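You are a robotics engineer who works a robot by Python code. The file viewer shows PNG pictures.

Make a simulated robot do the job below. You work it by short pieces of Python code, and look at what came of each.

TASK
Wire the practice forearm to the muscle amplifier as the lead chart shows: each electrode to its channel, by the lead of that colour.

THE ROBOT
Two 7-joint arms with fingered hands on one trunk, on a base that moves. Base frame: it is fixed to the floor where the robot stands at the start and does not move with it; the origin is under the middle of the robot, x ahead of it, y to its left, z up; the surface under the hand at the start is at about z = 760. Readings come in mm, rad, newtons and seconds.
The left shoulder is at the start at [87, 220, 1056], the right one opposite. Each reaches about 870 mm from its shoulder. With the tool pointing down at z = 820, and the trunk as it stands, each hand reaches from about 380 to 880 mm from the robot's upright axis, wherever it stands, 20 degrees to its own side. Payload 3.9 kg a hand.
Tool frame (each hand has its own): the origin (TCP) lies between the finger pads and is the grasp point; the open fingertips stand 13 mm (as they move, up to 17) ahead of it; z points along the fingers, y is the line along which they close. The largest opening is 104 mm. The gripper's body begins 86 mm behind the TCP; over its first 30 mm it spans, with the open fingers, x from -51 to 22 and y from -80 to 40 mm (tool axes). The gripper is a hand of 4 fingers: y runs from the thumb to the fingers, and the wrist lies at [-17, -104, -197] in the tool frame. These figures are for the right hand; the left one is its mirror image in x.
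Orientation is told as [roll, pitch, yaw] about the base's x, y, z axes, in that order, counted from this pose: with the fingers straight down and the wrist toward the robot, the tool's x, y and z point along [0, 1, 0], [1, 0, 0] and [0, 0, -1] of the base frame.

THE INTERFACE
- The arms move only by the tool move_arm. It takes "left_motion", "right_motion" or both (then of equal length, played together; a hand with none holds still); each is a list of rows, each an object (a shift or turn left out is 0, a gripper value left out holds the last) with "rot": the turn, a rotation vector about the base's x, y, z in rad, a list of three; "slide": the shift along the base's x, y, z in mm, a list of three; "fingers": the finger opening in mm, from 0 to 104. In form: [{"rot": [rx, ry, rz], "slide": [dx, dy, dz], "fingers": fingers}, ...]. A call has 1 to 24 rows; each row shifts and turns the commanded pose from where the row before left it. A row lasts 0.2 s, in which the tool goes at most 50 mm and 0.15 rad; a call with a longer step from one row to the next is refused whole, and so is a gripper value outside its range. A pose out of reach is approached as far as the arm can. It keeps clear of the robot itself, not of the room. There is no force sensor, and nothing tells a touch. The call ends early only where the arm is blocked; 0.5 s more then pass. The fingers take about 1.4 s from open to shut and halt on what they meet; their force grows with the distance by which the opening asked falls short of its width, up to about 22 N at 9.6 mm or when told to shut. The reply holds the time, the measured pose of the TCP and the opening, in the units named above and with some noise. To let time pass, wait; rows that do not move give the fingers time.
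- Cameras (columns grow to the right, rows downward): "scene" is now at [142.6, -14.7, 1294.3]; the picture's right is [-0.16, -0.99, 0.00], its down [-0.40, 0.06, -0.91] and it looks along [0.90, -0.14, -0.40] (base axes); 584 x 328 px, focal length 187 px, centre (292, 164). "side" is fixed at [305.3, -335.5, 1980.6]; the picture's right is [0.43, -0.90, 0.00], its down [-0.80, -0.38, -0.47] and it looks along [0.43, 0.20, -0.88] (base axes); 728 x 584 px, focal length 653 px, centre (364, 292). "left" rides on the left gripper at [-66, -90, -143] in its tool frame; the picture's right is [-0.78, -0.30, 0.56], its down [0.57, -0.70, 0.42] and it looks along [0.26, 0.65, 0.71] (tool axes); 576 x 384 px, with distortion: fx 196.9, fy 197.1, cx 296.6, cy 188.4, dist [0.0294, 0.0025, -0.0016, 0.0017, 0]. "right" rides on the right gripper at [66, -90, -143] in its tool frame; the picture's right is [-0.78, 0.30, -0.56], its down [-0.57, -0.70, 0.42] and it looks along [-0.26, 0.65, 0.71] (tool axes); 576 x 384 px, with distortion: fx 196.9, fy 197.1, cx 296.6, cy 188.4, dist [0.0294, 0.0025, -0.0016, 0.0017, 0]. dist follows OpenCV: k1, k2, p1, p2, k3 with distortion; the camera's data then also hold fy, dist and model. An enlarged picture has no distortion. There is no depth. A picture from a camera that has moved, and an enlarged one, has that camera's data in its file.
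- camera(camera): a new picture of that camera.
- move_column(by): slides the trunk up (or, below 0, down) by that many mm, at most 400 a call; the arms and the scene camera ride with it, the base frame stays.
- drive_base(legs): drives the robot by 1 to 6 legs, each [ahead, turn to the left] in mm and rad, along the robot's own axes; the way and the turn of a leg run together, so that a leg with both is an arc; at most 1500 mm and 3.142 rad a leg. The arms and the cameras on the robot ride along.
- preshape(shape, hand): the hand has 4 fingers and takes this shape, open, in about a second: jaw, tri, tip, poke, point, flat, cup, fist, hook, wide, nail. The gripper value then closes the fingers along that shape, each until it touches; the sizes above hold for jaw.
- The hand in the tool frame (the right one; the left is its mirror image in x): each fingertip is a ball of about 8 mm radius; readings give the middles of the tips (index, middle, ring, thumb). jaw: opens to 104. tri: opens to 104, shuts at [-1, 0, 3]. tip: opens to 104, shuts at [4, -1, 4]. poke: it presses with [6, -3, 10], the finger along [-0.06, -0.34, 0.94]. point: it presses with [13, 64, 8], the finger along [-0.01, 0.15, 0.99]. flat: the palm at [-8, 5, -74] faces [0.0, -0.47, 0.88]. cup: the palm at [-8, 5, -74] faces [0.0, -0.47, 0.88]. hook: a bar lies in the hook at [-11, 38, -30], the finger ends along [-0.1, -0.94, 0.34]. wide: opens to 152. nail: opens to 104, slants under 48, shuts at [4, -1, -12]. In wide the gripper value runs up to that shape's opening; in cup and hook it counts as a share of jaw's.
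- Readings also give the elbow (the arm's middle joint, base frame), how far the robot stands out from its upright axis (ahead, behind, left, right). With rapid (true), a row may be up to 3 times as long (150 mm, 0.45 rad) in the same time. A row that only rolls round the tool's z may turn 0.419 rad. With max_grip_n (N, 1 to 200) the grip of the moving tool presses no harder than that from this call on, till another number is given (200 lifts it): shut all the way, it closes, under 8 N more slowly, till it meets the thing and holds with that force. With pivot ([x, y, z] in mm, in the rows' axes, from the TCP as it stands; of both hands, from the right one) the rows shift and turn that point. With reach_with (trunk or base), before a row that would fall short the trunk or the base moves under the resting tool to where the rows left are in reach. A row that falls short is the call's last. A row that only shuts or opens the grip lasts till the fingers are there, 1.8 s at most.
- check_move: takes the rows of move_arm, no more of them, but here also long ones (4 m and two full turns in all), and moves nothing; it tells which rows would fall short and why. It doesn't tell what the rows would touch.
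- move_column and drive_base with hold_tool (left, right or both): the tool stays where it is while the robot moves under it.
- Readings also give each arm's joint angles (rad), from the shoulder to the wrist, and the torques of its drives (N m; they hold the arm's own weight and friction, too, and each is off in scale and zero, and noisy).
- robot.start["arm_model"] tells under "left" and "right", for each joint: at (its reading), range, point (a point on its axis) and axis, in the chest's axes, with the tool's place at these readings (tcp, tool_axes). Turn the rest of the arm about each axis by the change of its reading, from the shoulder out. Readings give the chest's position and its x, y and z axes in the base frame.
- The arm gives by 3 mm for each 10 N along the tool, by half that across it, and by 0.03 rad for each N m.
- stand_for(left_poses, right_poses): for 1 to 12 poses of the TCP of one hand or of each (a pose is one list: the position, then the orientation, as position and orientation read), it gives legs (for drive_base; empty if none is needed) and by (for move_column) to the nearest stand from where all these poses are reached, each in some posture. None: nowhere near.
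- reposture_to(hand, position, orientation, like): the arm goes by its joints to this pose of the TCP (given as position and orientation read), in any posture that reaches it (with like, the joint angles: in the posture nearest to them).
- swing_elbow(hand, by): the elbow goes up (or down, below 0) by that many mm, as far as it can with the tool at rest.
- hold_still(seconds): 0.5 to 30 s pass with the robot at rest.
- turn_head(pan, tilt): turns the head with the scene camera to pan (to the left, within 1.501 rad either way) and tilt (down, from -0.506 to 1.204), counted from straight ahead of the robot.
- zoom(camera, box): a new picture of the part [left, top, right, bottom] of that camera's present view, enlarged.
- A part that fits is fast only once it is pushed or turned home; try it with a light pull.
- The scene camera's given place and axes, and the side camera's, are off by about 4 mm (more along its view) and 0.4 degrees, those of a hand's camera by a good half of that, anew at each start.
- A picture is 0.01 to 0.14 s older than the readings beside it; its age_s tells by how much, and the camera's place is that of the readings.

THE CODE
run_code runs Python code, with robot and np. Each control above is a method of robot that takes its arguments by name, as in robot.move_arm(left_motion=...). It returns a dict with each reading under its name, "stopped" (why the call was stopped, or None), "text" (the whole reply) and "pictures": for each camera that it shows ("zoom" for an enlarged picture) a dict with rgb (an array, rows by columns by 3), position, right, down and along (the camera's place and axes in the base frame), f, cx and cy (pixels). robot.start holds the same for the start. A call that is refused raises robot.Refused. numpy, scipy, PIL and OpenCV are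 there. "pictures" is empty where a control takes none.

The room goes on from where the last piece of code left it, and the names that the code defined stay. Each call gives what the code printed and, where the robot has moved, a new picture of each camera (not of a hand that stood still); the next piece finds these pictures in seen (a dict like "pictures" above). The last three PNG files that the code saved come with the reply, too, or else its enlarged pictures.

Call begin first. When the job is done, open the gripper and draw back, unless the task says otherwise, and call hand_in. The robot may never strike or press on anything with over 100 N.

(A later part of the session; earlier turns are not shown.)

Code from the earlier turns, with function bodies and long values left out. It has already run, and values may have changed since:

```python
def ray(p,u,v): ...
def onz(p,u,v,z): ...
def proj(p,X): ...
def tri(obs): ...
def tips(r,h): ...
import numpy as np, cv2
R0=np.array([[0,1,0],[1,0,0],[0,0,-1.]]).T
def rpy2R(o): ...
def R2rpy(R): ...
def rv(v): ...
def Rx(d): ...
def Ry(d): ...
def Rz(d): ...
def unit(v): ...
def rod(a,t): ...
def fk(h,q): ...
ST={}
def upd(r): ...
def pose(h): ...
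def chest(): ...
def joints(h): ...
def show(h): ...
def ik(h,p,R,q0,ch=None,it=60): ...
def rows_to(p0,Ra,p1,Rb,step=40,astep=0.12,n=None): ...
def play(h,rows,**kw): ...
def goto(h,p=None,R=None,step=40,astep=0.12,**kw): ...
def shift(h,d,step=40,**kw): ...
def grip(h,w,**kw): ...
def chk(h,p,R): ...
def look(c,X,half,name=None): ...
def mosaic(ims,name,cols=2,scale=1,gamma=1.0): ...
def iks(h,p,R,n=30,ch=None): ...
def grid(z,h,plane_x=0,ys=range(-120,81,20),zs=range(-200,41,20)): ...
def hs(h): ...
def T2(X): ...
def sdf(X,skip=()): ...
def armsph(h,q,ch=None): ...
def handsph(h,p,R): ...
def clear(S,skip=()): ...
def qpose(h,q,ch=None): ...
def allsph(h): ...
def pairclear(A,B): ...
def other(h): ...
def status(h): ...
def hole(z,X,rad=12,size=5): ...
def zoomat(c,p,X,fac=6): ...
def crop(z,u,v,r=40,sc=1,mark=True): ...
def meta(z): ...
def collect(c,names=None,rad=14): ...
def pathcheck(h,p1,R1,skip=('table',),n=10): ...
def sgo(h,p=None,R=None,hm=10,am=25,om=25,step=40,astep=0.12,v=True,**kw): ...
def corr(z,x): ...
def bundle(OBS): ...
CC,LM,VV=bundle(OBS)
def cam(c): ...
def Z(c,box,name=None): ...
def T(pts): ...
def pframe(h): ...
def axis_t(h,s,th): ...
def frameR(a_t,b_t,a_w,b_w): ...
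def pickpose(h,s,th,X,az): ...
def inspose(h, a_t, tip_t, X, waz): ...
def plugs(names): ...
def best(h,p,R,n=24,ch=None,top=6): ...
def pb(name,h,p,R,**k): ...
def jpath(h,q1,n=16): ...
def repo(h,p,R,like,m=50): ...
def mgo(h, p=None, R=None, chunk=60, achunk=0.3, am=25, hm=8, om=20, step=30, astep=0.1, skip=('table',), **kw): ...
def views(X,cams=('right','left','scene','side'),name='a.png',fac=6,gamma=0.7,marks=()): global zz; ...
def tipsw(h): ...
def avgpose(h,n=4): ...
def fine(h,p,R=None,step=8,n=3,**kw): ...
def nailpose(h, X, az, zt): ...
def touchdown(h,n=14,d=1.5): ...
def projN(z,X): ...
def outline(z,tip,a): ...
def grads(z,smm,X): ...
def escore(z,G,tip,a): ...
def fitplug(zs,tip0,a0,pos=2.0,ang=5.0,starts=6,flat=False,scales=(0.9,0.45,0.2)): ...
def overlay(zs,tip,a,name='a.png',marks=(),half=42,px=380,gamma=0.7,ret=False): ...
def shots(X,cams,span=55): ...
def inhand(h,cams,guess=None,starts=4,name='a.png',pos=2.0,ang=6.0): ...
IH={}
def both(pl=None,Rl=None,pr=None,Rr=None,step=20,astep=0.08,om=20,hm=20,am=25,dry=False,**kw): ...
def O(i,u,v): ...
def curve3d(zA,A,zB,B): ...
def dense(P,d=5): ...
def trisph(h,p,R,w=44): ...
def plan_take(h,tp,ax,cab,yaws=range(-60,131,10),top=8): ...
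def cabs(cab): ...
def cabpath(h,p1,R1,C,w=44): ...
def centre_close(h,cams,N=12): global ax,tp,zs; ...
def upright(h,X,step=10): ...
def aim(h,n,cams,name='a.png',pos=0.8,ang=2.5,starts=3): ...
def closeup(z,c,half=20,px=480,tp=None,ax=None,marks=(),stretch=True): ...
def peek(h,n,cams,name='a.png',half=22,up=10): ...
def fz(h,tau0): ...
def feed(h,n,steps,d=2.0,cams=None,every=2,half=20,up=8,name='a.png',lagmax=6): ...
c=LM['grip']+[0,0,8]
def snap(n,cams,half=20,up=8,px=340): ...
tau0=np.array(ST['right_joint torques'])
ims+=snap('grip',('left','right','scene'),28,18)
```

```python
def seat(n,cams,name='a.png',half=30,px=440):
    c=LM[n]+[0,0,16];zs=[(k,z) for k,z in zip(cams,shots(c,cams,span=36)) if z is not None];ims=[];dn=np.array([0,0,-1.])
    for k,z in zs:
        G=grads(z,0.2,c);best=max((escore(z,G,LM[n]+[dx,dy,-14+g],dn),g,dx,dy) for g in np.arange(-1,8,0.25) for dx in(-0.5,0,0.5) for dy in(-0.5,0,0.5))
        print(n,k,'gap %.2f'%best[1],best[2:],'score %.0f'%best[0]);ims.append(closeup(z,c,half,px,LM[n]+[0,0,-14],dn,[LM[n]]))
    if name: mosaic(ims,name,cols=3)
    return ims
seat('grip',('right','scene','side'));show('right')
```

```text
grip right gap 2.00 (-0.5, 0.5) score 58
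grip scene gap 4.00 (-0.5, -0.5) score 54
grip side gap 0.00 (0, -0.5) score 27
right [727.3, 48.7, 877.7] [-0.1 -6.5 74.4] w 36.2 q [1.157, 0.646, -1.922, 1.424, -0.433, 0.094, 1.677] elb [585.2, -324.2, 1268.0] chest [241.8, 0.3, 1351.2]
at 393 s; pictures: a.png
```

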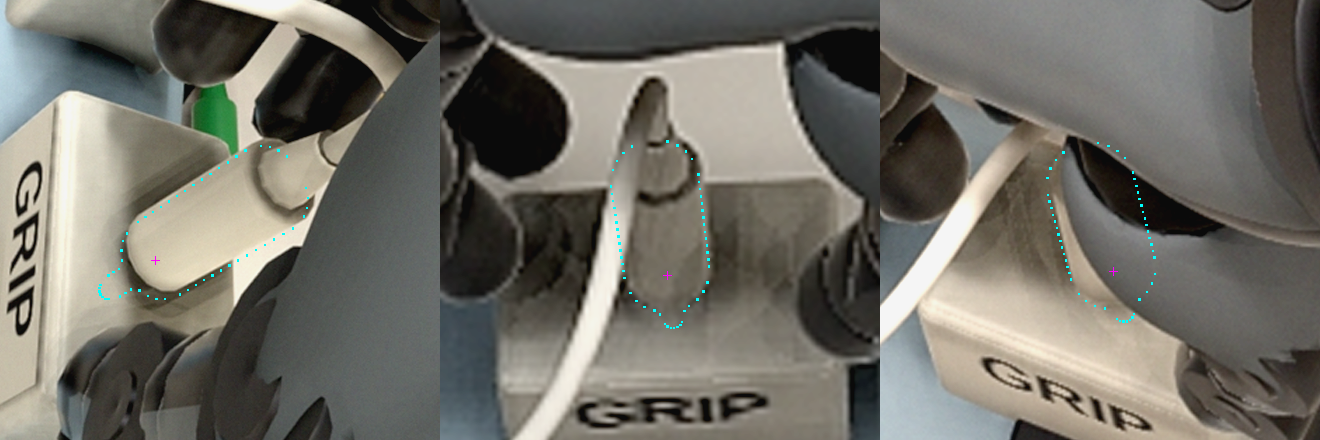

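```python
shift('right',[0,1.3,0],step=2)
grip('right',22,max_grip_n=6); grip('right',0,max_grip_n=6); upd(robot.hold_still(seconds=0.5)); grip('right',0,max_grip_n=20); upd(robot.hold_still(seconds=0.5))
ims=snap('grip',('left',),14,3)
z0=pose('right')[0][2];tau0=np.array(ST['right_joint torques']);print(pose('right')[0])
for k in range(1,8):
    shift('right',[0,0,-1.5],step=2);a=(pose('right')[0][2],fz('right',tau0)[2]);upd(robot.hold_still(seconds=0.8))
    print(k*1.5,np.round(a,1),pose('right')[0],fz('right',tau0).round(1));ims+=snap('grip',('left',),14,3)
    if fz('right',tau0)[2]>26: break
mosaic(ims,'a.png',cols=4)
```

```text
[726.5  51.4 877.3]
1.5 [877.    2.5] [726.7  51.1 876.3] [-1.9 -2.   5.6]
3.0 [876.1   8.1] [726.6  51.  876.2] [-0.4 -1.4  7.3]
4.5 [876.    9.3] [726.8  51.  875.9] [-1.1 -1.2  8.1]
6.0 [876.3  13.2] [725.6  50.2 876.1] [-0.3 -0.6  9. ]
7.5 [873.5  12.3] [725.8  51.2 873.4] [-0.8 -1.2 10.6]
9.0 [873.1  17.8] [725.8  51.4 873.1] [-1.7 -3.1 15.2]
10.5 [873.   17.3] [725.3  51.8 872.9] [-1.7 -2.1 16.4]
at 406 s; pictures: scene, right, side, a.png
```

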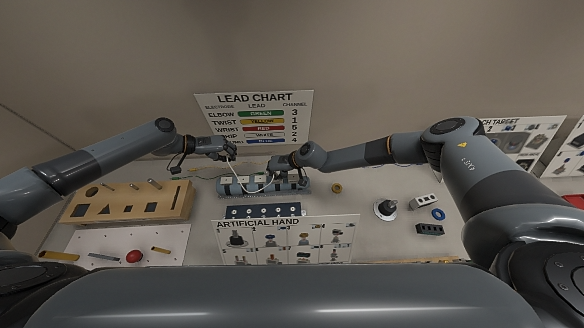

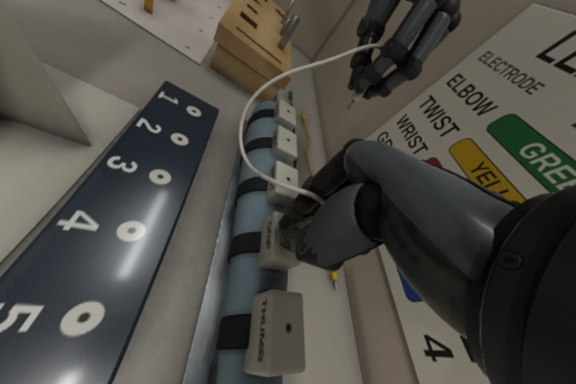

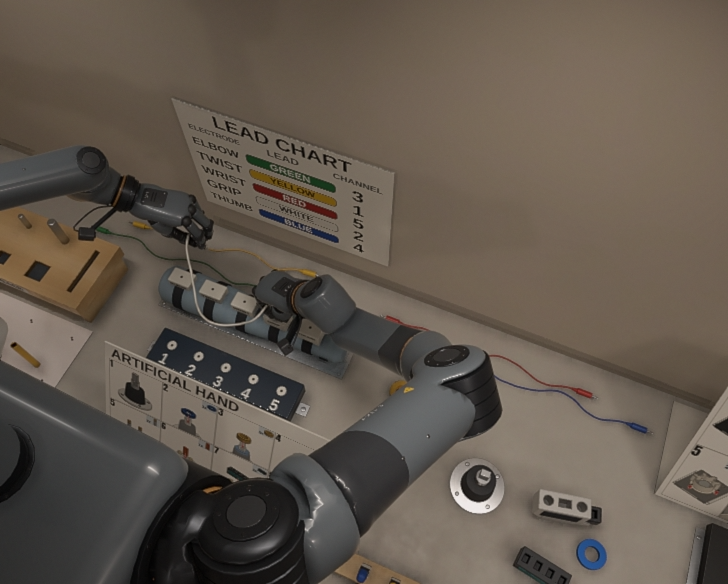

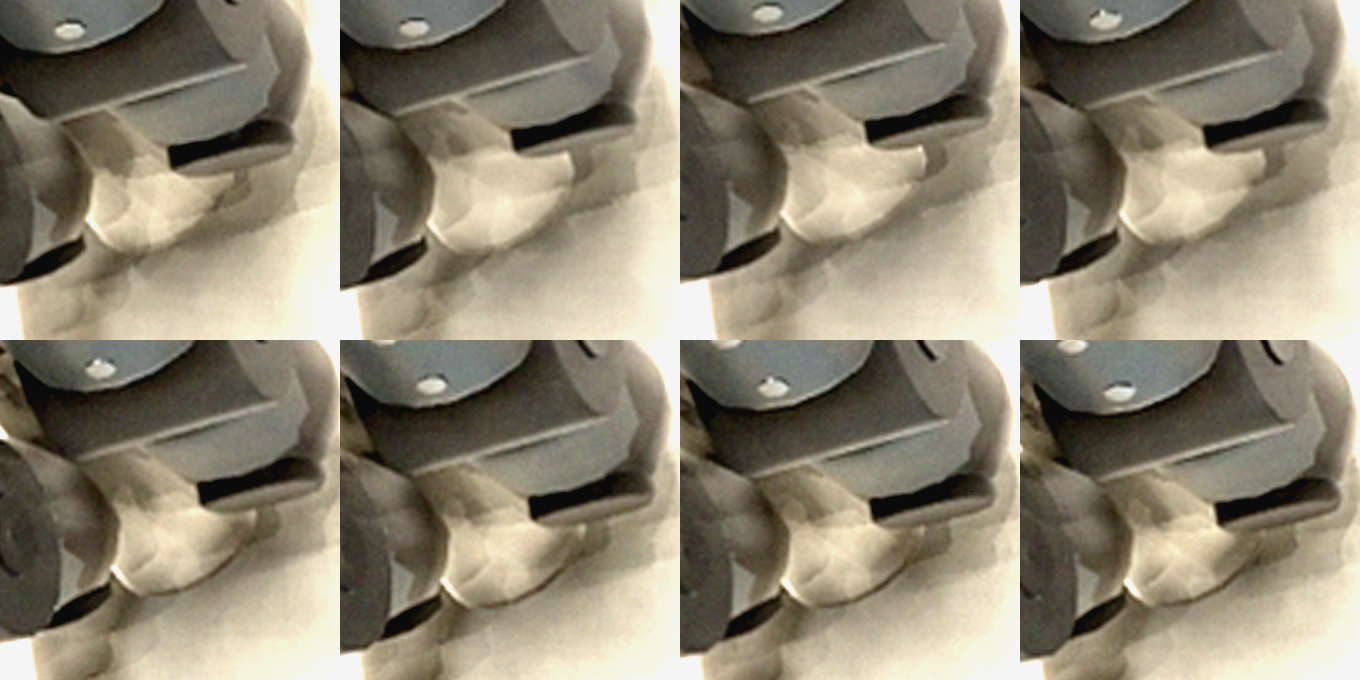

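```python
for k in range(2):
    shift('right',[0,0,-1.5],step=2);upd(robot.hold_still(seconds=0.8));print(pose('right')[0],fz('right',tau0).round(1))
shift('right',[0,0,7],step=2);print(pose('right')[0],fz('right',tau0).round(1))
grip('right',36); upd(robot.hold_still(seconds=0.5));show('right')
seat('grip',('right','scene'))
```

```text
[725.3  51.7 872.5] [-1.5 -2.6 20. ]
[725.9  50.6 871.4] [-0.6 -2.3 19.2]
[726.5  50.5 874. ] [ 1.2 -0.4  3.5]
right [726.5, 50.1, 871.5] [-0.1 -6.5 74.3] w 37.0 q [1.143, 0.632, -1.918, 1.405, -0.429, 0.094, 1.667] elb [583.4, -319.3, 1263.1] chest [241.9, -0.9, 1350.8]
grip right gap 0.75 (-0.5, 0.5) score 51
grip scene gap 1.75 (0, 0.5) score 63
at 412 s; pictures: scene, right, side, a.png
```

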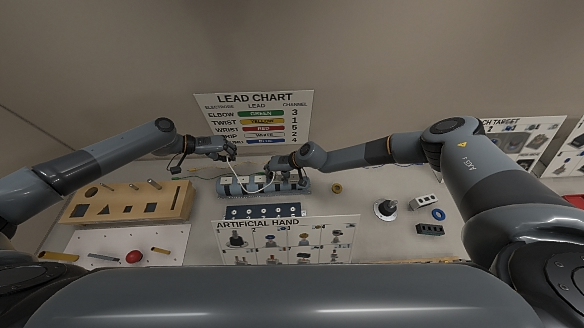

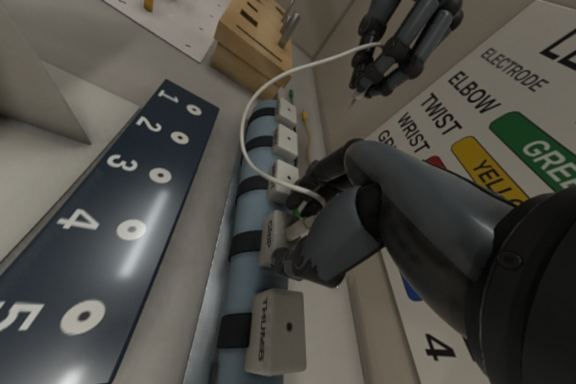

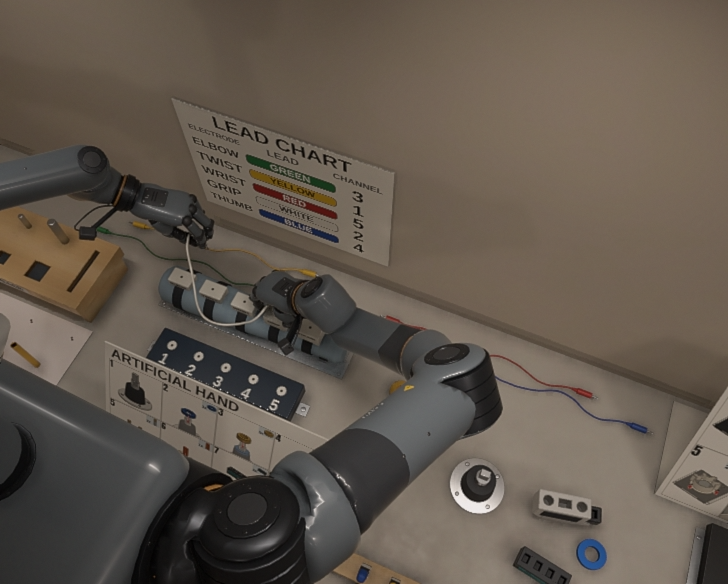

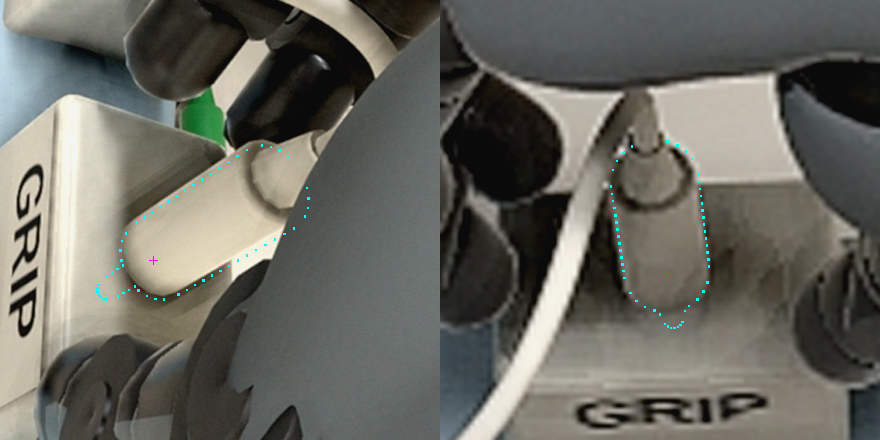

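```python
shift('right',[0,0,30],step=10)
p,R=pose('right'); shift('right',R@np.array([-25,0,-45.]),step=15)
RRo=Rz(70)@Ry(-42)@R0
mgo('right',[765,-70,930],RRo,chunk=80)
tL,aL=IH['left']
pL,RLi=inspose('left',aL,tL,LM['2']+[40,20,130],55)
mgo('left',pL,RLi,chunk=60)
zs,tp,ax=inhand('left',('right','scene','side'),starts=4,pos=1,ang=3)
```

```text
right [765.9, -70.1, 930.9] [  0.1 -42.1  70.1] w 36.4 q [0.365, 0.794, -1.005, 1.332, -0.257, 0.688, 0.899] elb [427.2, -404.3, 1158.4] chest [241.8, -0.5, 1353.8]
right hand (60.7, 'electrodes', 16) arm (86.7, 'card', 10) other arm 232.6
left [647.6, 188.6, 961.8] [  -5.8   -4.5 -109.5] w 1.7 q [0.66, 1.237, -1.014, 1.932, 1.991, -1.134, -1.328] elb [454.5, 473.7, 1286.9] chest [241.6, -1.3, 1353.9]
left hand (97.4, 'strut2', 1) arm (147.8, 'wall', 14) other arm 209.3
left tip [646.45 187.06 930.68] axis [ 0.    0.03 -1.  ] [31, 38, 17] | tool: tip [ 3.08  0.13 32.72] axis [0.092, -0.103, 0.99] at30 [0.33 3.22 3.01]
at 422 s; pictures: scene, right, left, side, a.png
```

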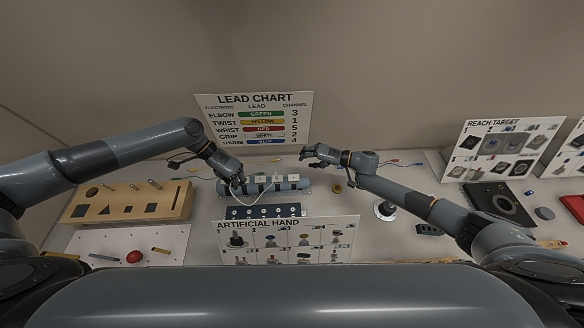

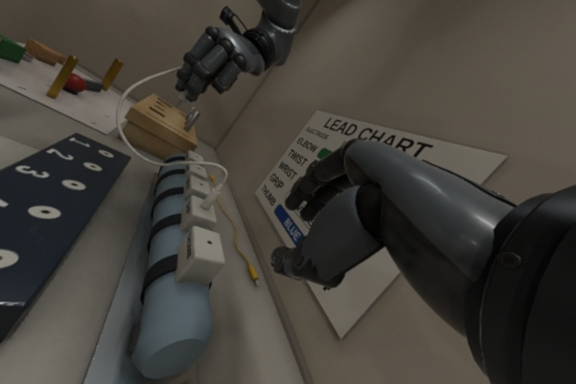

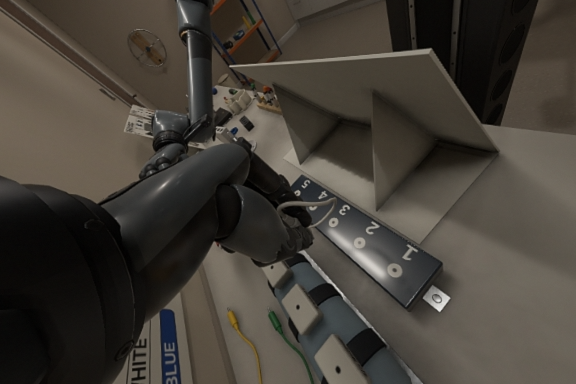

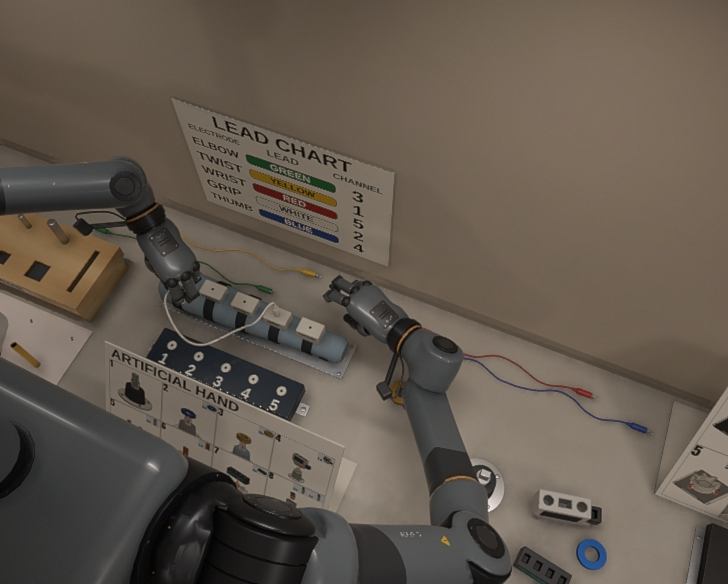

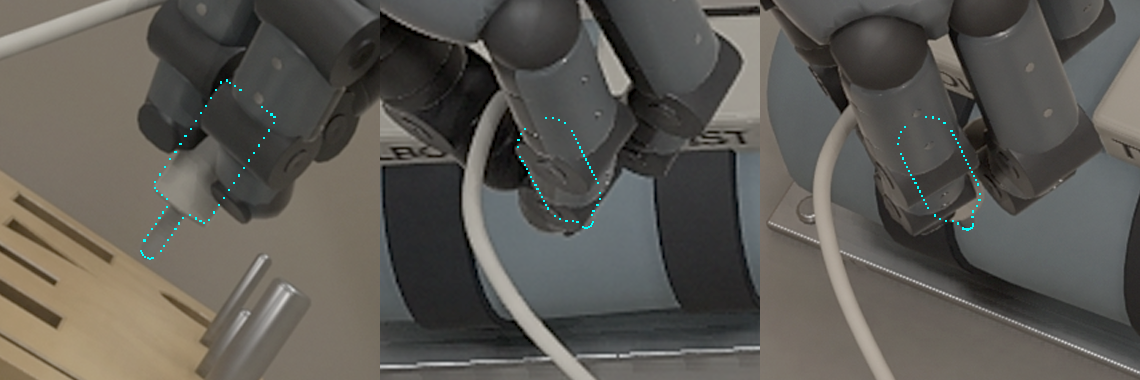

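```python
lib10=r'''
def toolcam(z,p,R):
    o=dict(z);o['position']=R.T@(z['position']-p)
    for k in('right','down','along'): o[k]=R.T@z[k]
    return o
def multi(h,Zs,name='a.png'):
    # Zs: views in the tool frame. Fit each alone, then intersect.
    t0,a0=IH[h];A=np.zeros((3,3));b=np.zeros(3);B=np.zeros((3,3));ims=[];F=[]
    for z in Zs:
        t,a,sc=fitplug([z],t0,a0,starts=3,pos=1.3,ang=3,scales=(0.6,0.35,0.2));d=unit(t-8*a-z['position']);M=np.eye(3)-np.outer(d,d);A+=M;b+=M@(t-8*a);n=unit(np.cross(a,d));B+=np.outer(n,n);F.append((t,a,M,n,sc))
        ims+=overlay([z],t,a,ret=True,half=32,px=340)
    A+=0.03*np.eye(3);b+=0.03*(t0-8*a0);B+=0.05*(np.eye(3)-np.outer(a0,a0))
    a=np.linalg.eigh(B)[1][:,0];a*=np.sign(a[2]);t=np.linalg.solve(A,b)+8*a
    print(h,'tool tip',t,'axis',a.round(3).tolist(),'res',[(round(float(np.linalg.norm(M@(t-8*a-tt+8*aa))),1),round(float(np.degrees(n@a)),1),sc[0]) for tt,aa,M,n,sc in F])
    IH[h]=(t,a)
    if name: mosaic(ims,name,cols=4)
def toolshot(h,c):
    p,R=avgpose(h,1);t,a=IH[h];z=shots(p+R@(t-14*a),(c,),span=40)[0];return None if z is None else toolcam(z,p,R)
'''
exec(lib10)
IH['left']=(np.array([3.5,0,33.3]),unit([0.09,-0.09,0.99]))
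Zs=[toolshot('left','right')]
tL,aL=IH['left']
for waz in (95,130):
    if mgo('left',*inspose('left',aL,tL,LM['2']+[50,20,140],waz),chunk=100,achunk=0.8): Zs.append(toolshot('left','right'))
multi('left',Zs)
```

```text
left [654.8, 188.1, 971.7] [ -5.4  -5.  -69.7] w 1.7 q [0.546, 1.482, -1.063, 2.204, 1.751, -0.536, -0.658] elb [406.3, 499.6, 1331.2] chest [241.5, 0.8, 1352.7]
left hand (89.1, 'card', 28) arm (140.1, 'card', 13) other arm 220.4
left [656.6, 186.3, 969.5] [ -5.2  -5.5 -34.3] w 1.7 q [-0.005, 1.379, -0.78, 2.325, 0.452, -0.49, 0.689] elb [330.5, 504.3, 1277.9] chest [241.6, 0.8, 1352.7]
left hand (63.3, 'card', 28) arm (55.4, 'card', 13) other arm 217.7
left tool tip [ 2.9  -1.52 33.25] axis [0.07, -0.154, 0.986] res [(0.5, -0.1, 30), (0.7, 0.1, 35), (0.4, 0.1, 38)]
at 426 s; pictures: scene, left, side, a.png
```

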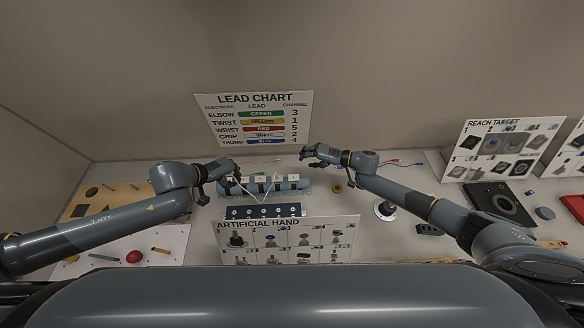

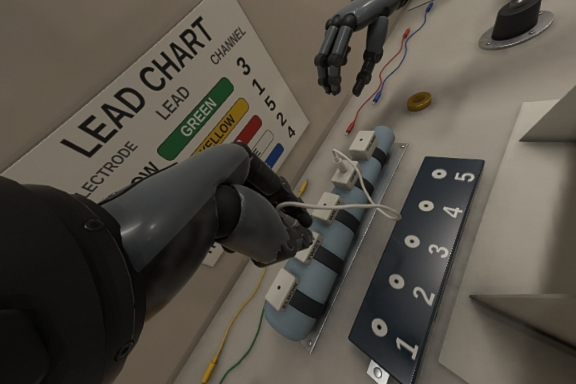

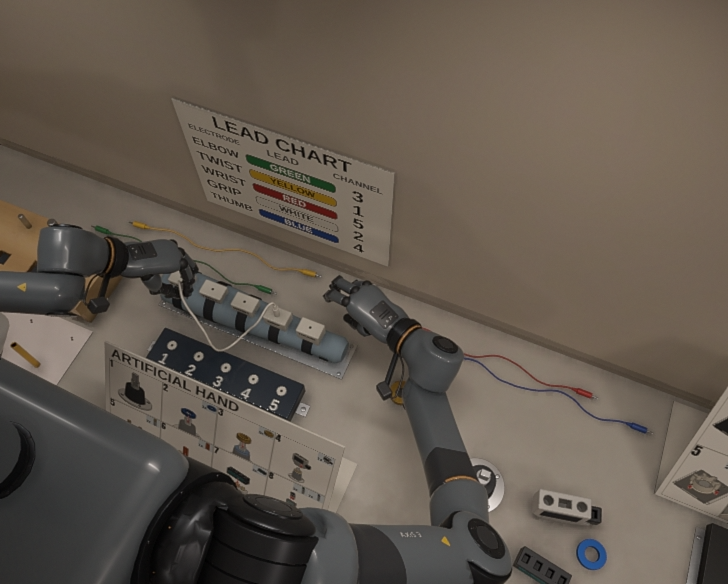

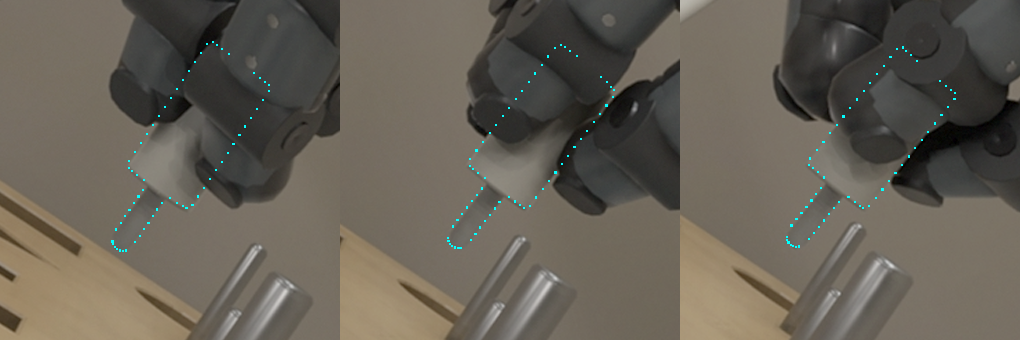

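```python
tL,aL=IH['left']
for waz in (40,50,60,70,80):
    p,R=inspose('left',aL,tL,LM['2']-[0,0,16],waz);A=trisph('left',p,R,3)
    print(waz,clear(A,('amp','table')),clear(A,('amp','table','arm','electrodes')),chk('left',p,R)['text'].split('\n')[0][:80])
ok=mgo('left',*inspose('left',aL,tL,LM['2']+[35,10,130],55),chunk=100,achunk=0.7)
ok=ok and mgo('left',*inspose('left',aL,tL,LM['2']+[0,0,70],55),chunk=40) and mgo('left',*inspose('left',aL,tL,LM['2']+[0,0,20],55),chunk=30)
if ok:
    upright('left',LM['2']+[0,0,5],step=5);status('left')
    tp,ax,_=peek('left','2',('right','left','side'),half=18,up=7)
```

```text
40 (36.7, 'strut', 1) (36.7, 'strut', 1) every row is in reach
50 (36.1, 'arm', 12) (37.3, 'strut', 1) every row is in reach
60 (35.0, 'arm', 12) (38.3, 'strut', 1) every row is in reach
70 (35.0, 'arm', 12) (39.7, 'strut', 1) every row is in reach
80 (33.5, 'arm', 13) (41.1, 'strut', 0) every row is in reach
left [644.3, 179.3, 961.6] [  -3.9   -9.2 -112.4] w 2.2 q [0.731, 1.244, -1.105, 1.892, 2.124, -1.105, -1.475] elb [464.9, 470.1, 1294.4] chest [242.0, -0.2, 1352.4]
left hand (93.7, 'strut2', 0) arm (142.5, 'wall', 14) other arm 205.6
left [608.7, 168.9, 900.1] [  -4.2   -8.8 -112.2] w 2.2 q [0.637, 1.182, -1.171, 1.897, 2.007, -0.995, -1.487] elb [451.7, 465.0, 1265.5] chest [240.8, -0.0, 1353.6]
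left hand (46.3, 'strut2', 2) arm (127.5, 'card', 12) other arm 205.9
left [608.0, 170.0, 849.8] [  -4.2   -8.7 -112.6] w 2.9 q [0.613, 1.072, -1.22, 1.744, 1.984, -0.979, -1.578] elb [461.7, 448.3, 1237.7] chest [240.7, -0.9, 1352.7]
left hand (37.4, 'amp', 16) arm (103.7, 'card', 11) other arm 204.8
left hand (23.2, 'amp', 16) arm (99.3, 'card', 11) other arm 205.3
predicted tip - hole [ 0.33 -0.42  5.37] tilt [-0.   -0.31] 2.9 [[-6.8, 4.5, 3.0], [11.3, 6.9, 4.2], [-0.7, -8.9, 1.1]]
at 437 s; pictures: scene, left, side, a.png
```

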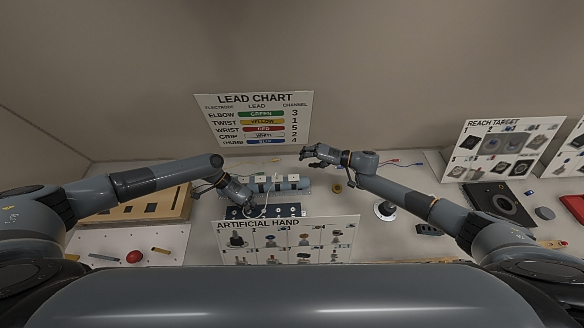

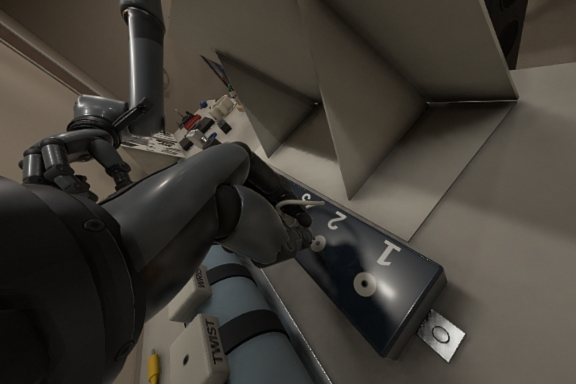

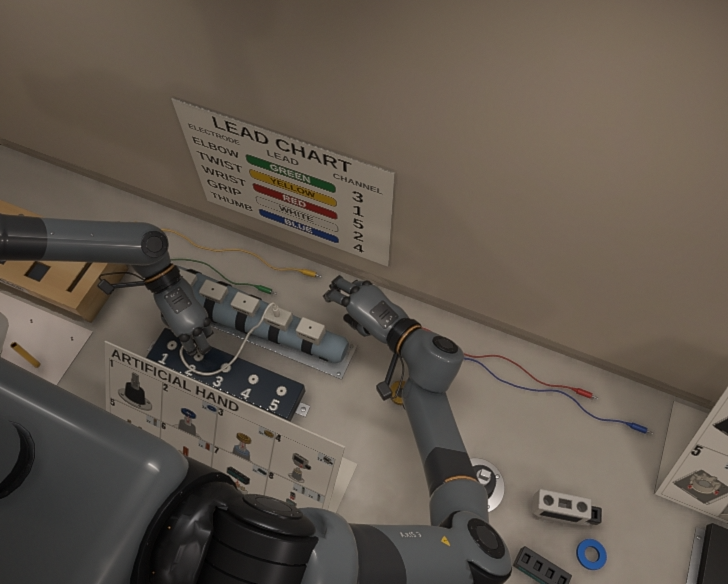

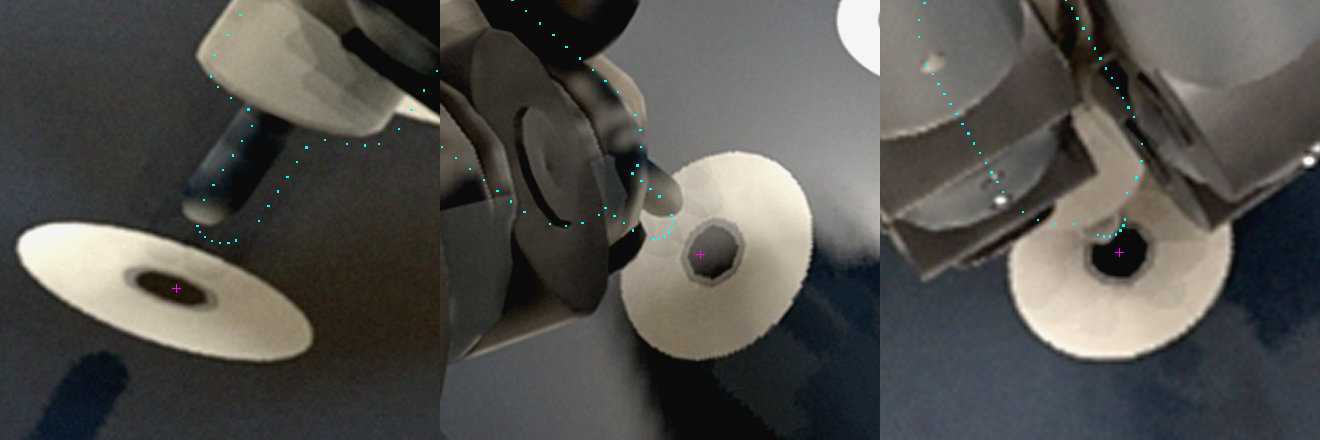

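```python
lib11=r'''
def relsolve(n,obs,half=18,px=440):
    # obs: camera -> (tip ball centre, hole centre) in close-up pixels
    A=[];b=[];X=LM[n]+[0,0,3]
    for c,(t,hl) in obs.items():
        z=shots(X,(c,),span=30)[0];k=z['f']/((X-z['position'])@z['along']);sc=px/(2*half*k)
        J=np.array([(projN(z,X+e)-projN(z,X-e))/2 for e in np.eye(3)]).T*sc;A+=list(J);b+=list(np.array(t,float)-hl)
    A=np.array(A);b=np.array(b);d=np.linalg.lstsq(A,b,rcond=None)[0];print('tip - hole',d-[0,0,1.6],'res px',(A@d-b).round(0));return d-[0,0,1.6]
'''
exec(lib11)
d=relsolve('2',{'right':((205,203),(171,288)),'left':((663,197),(715,252)),'side':((1103,225),(1119,253))})
shift('left',[-d[0],-d[1],-(d[2]-1.5)],step=2)
tp,ax,_=peek('left','2',('right','left','side'),half=18,up=7)
```

```text
tip - hole [-0.79 -1.09  6.9 ] res px [ 2.  2.  0. -2. -1.  1.]
predicted tip - hole [1.23 1.8  0.02] tilt [-0.   -0.31] 2.9 [[-6.8, 4.5, 3.0], [11.3, 6.9, 4.2], [-0.7, -8.9, 1.1]]
at 439 s; pictures: scene, left, side, a.png
```

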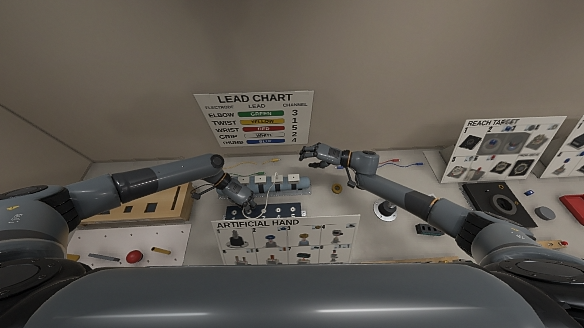

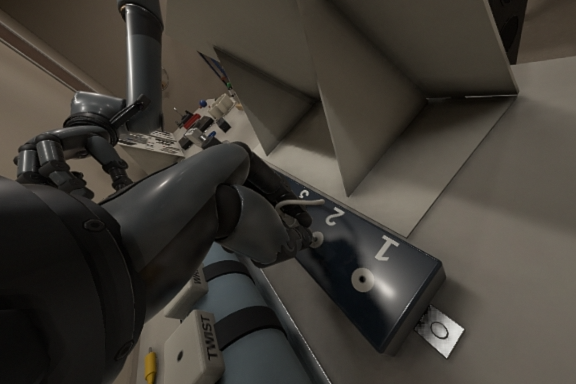

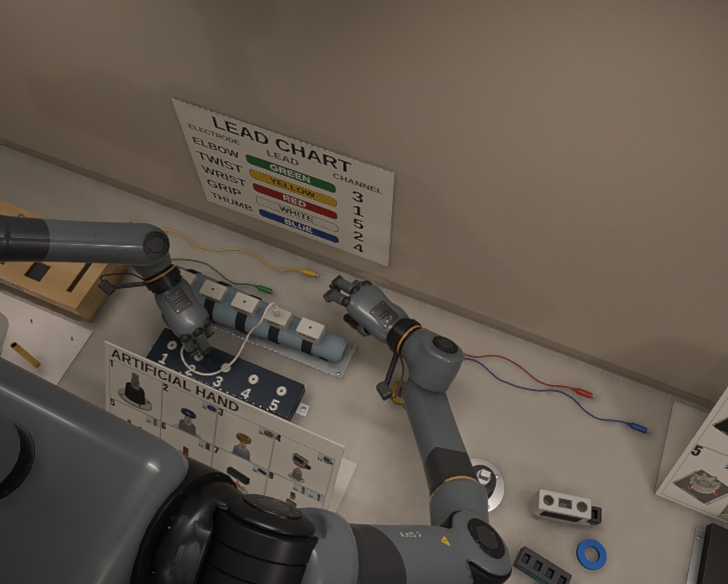

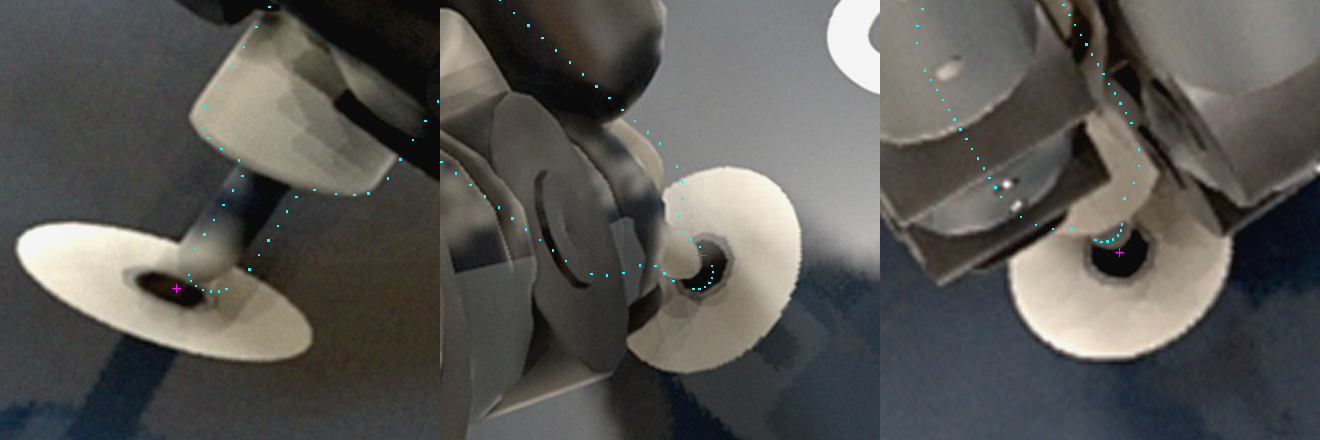

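```python
d=relsolve('2',{'right':((199,263),(171,288)),'left':((683,259),(703,266)),'side':((1112,229),(1119,253))})
shift('left',[-0.8*d[0],-0.8*d[1],0],step=2)
feed('left','2',4,cams=('right','side'),every=1,half=16,up=6,lagmax=3)
```

```text
tip - hole [0.64 0.32 1.29] res px [ 1. -0. -0.  0. -0.  2.]
cmd 2.0 lag 0.2 [609.7 169.  828.3] F [-0.9  1.8  2.5] 1.3 [[-6.9, 4.8, 4.2], [10.4, 7.9, 4.0], [-0.7, -8.9, 1.1]]
cmd 4.0 lag 1.1 [609.4 169.2 827.2] F [0.7 1.  1.2] 1.3 [[-6.9, 4.8, 4.2], [10.4, 7.9, 4.0], [-0.7, -8.9, 1.1]]
cmd 6.0 lag 0.9 [609.6 170.8 825. ] F [-0.4  1.5  5.3] 1.3 [[-6.9, 4.8, 4.2], [10.4, 7.9, 4.0], [-0.7, -8.9, 1.1]]
cmd 8.0 lag 2.5 [609.8 169.2 824.6] F [-0.2  1.9  5.9] 2.0 [[-7.1, 6.0, 3.5], [10.4, 7.9, 4.0], [-1.1, -8.1, 2.2]]
at 441 s; pictures: scene, left, side, a.png
```

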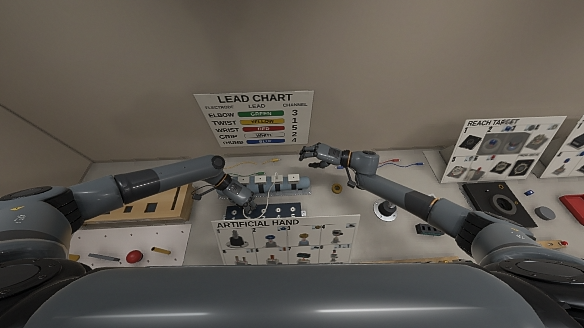

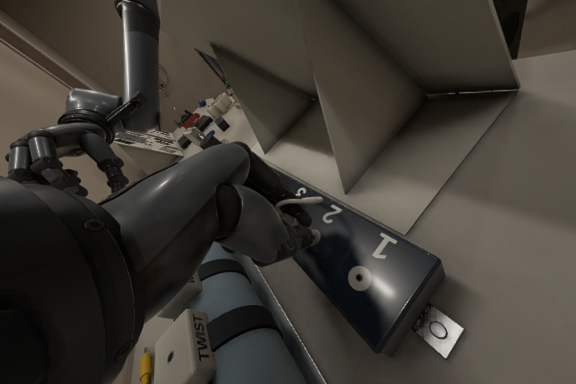

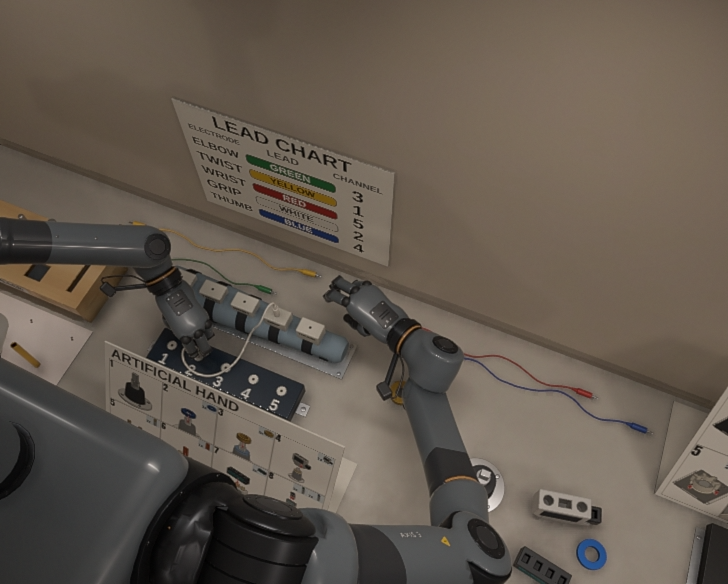

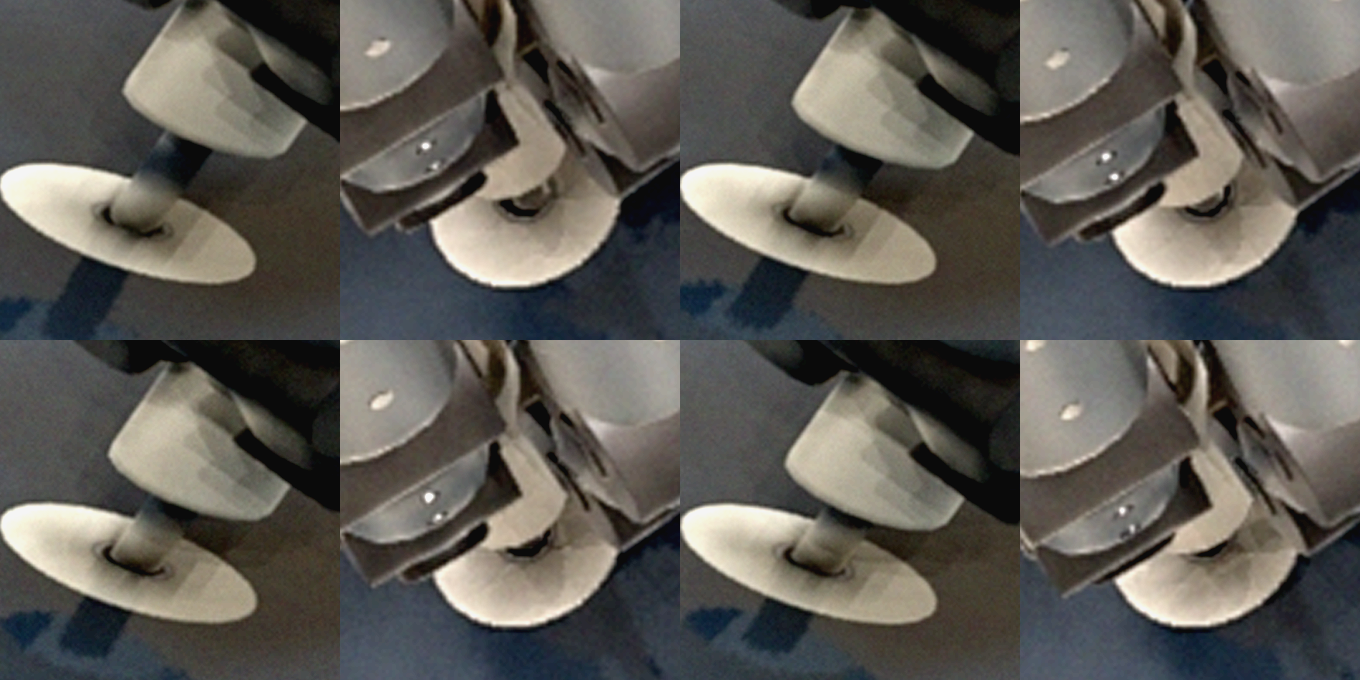

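```python
def home(h,n,cams,steps=13,Fmax=19,name='a.png'):
    grip(h,0,max_grip_n=20);z0=pose(h)[0][2];tau0=np.array(ST[h+'_joint torques']);ims=[];log=[]
    for k in range(1,steps+1):
        shift(h,[0,0,-1.5],step=2);upd(robot.hold_still(seconds=0.5));p=pose(h)[0];F=fz(h,tau0);lag=p[2]-(z0-1.5*k);log.append('%.1f:z%.1f F%.0f'%(1.5*k,p[2],F[2]))
        stop=(F[2]>Fmax and lag>4.5) or lag>7.5 or k==steps
        if k%3==0 or stop: ims+=snap(n,cams,16,6)
        if stop: break
    print(' | '.join(log),p,F.round(0),ST[h+'_grip_width'],np.array(ST[h+'_fingertips'])[[0,1,3]].tolist());mosaic(ims,name,cols=4);return lag
lag=home('left','2',('right',))
```

```text
1.5:z822.2 F-3 | 3.0:z822.0 F0 | 4.5:z821.2 F2 | 6.0:z821.3 F6 | 7.5:z819.3 F8 | 9.0:z819.1 F7 | 10.5:z818.0 F11 | 12.0:z814.2 F3 | 13.5:z814.0 F8 | 15.0:z813.9 F11 | 16.5:z814.0 F15 | 18.0:z813.8 F17 [610.2 169.4 813.8] [ 1.  1. 17.] 0.6 [[-7.1, 5.6, 3.7], [10.7, 7.5, 2.7], [-1.0, -6.3, 2.7]]
at 453 s; pictures: scene, left, side, a.png
```

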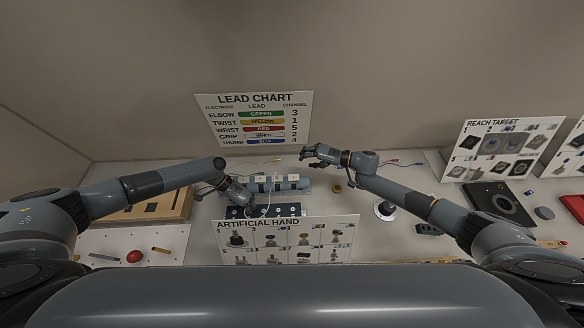

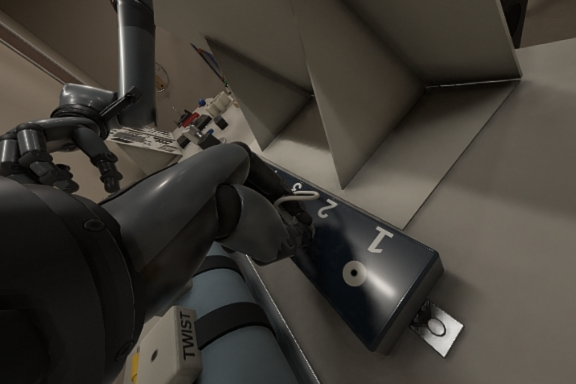

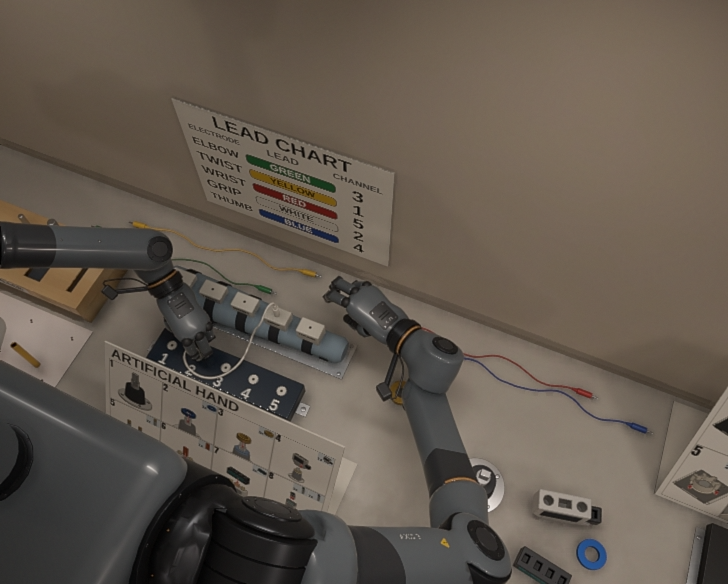

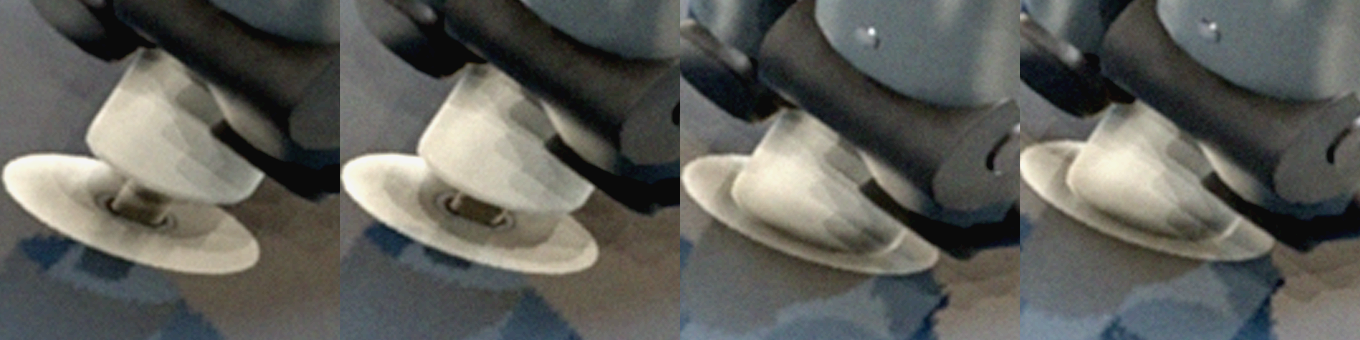

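```python
def release(h,lag):
    shift(h,[0,0,max(0,lag-2)],step=2);grip(h,32);shift(h,[0,0,30],step=8)
    p,R=pose(h);m=1 if h=='right' else -1
    shift(h,R@np.array([-15*m,0,0.])+[0,0,50],step=12)
release('left',lag);status('left')
mgo('left',[700,290,1020],Rz(-60)@R0,chunk=100,achunk=0.6)
upd(robot.hold_still(seconds=1))
ims=seat('2',('right','left'),name=None,px=380)+seat('grip',('right','left'),name=None,px=380);mosaic(ims,'a.png',cols=4)
views([660,110,830],cams=('side','left'),fac=3,name='b.png')
```

```text
left hand (59.3, 'strut2', 2) arm (128.8, 'card', 11) other arm 192.4
left [701.8, 289.9, 1023.7] [  0.1   0.1 -59.9] w 33.5 q [0.661, 1.705, -1.073, 2.159, 1.895, -0.546, -0.674] elb [380.1, 506.1, 1397.5] chest [241.1, -0.1, 1354.7]
left hand (142.1, 'wall', 15) arm (202.9, 'wall', 14) other arm 309.0
2 right gap 0.00 (0, 0.5) score 52
2 left gap 2.00 (0.5, 0.5) score 23
grip right gap 0.50 (0, -0.5) score 40
grip left gap -1.00 (0.5, 0.5) score 16
at 462 s; pictures: scene, left, side, a.png, b.png
```

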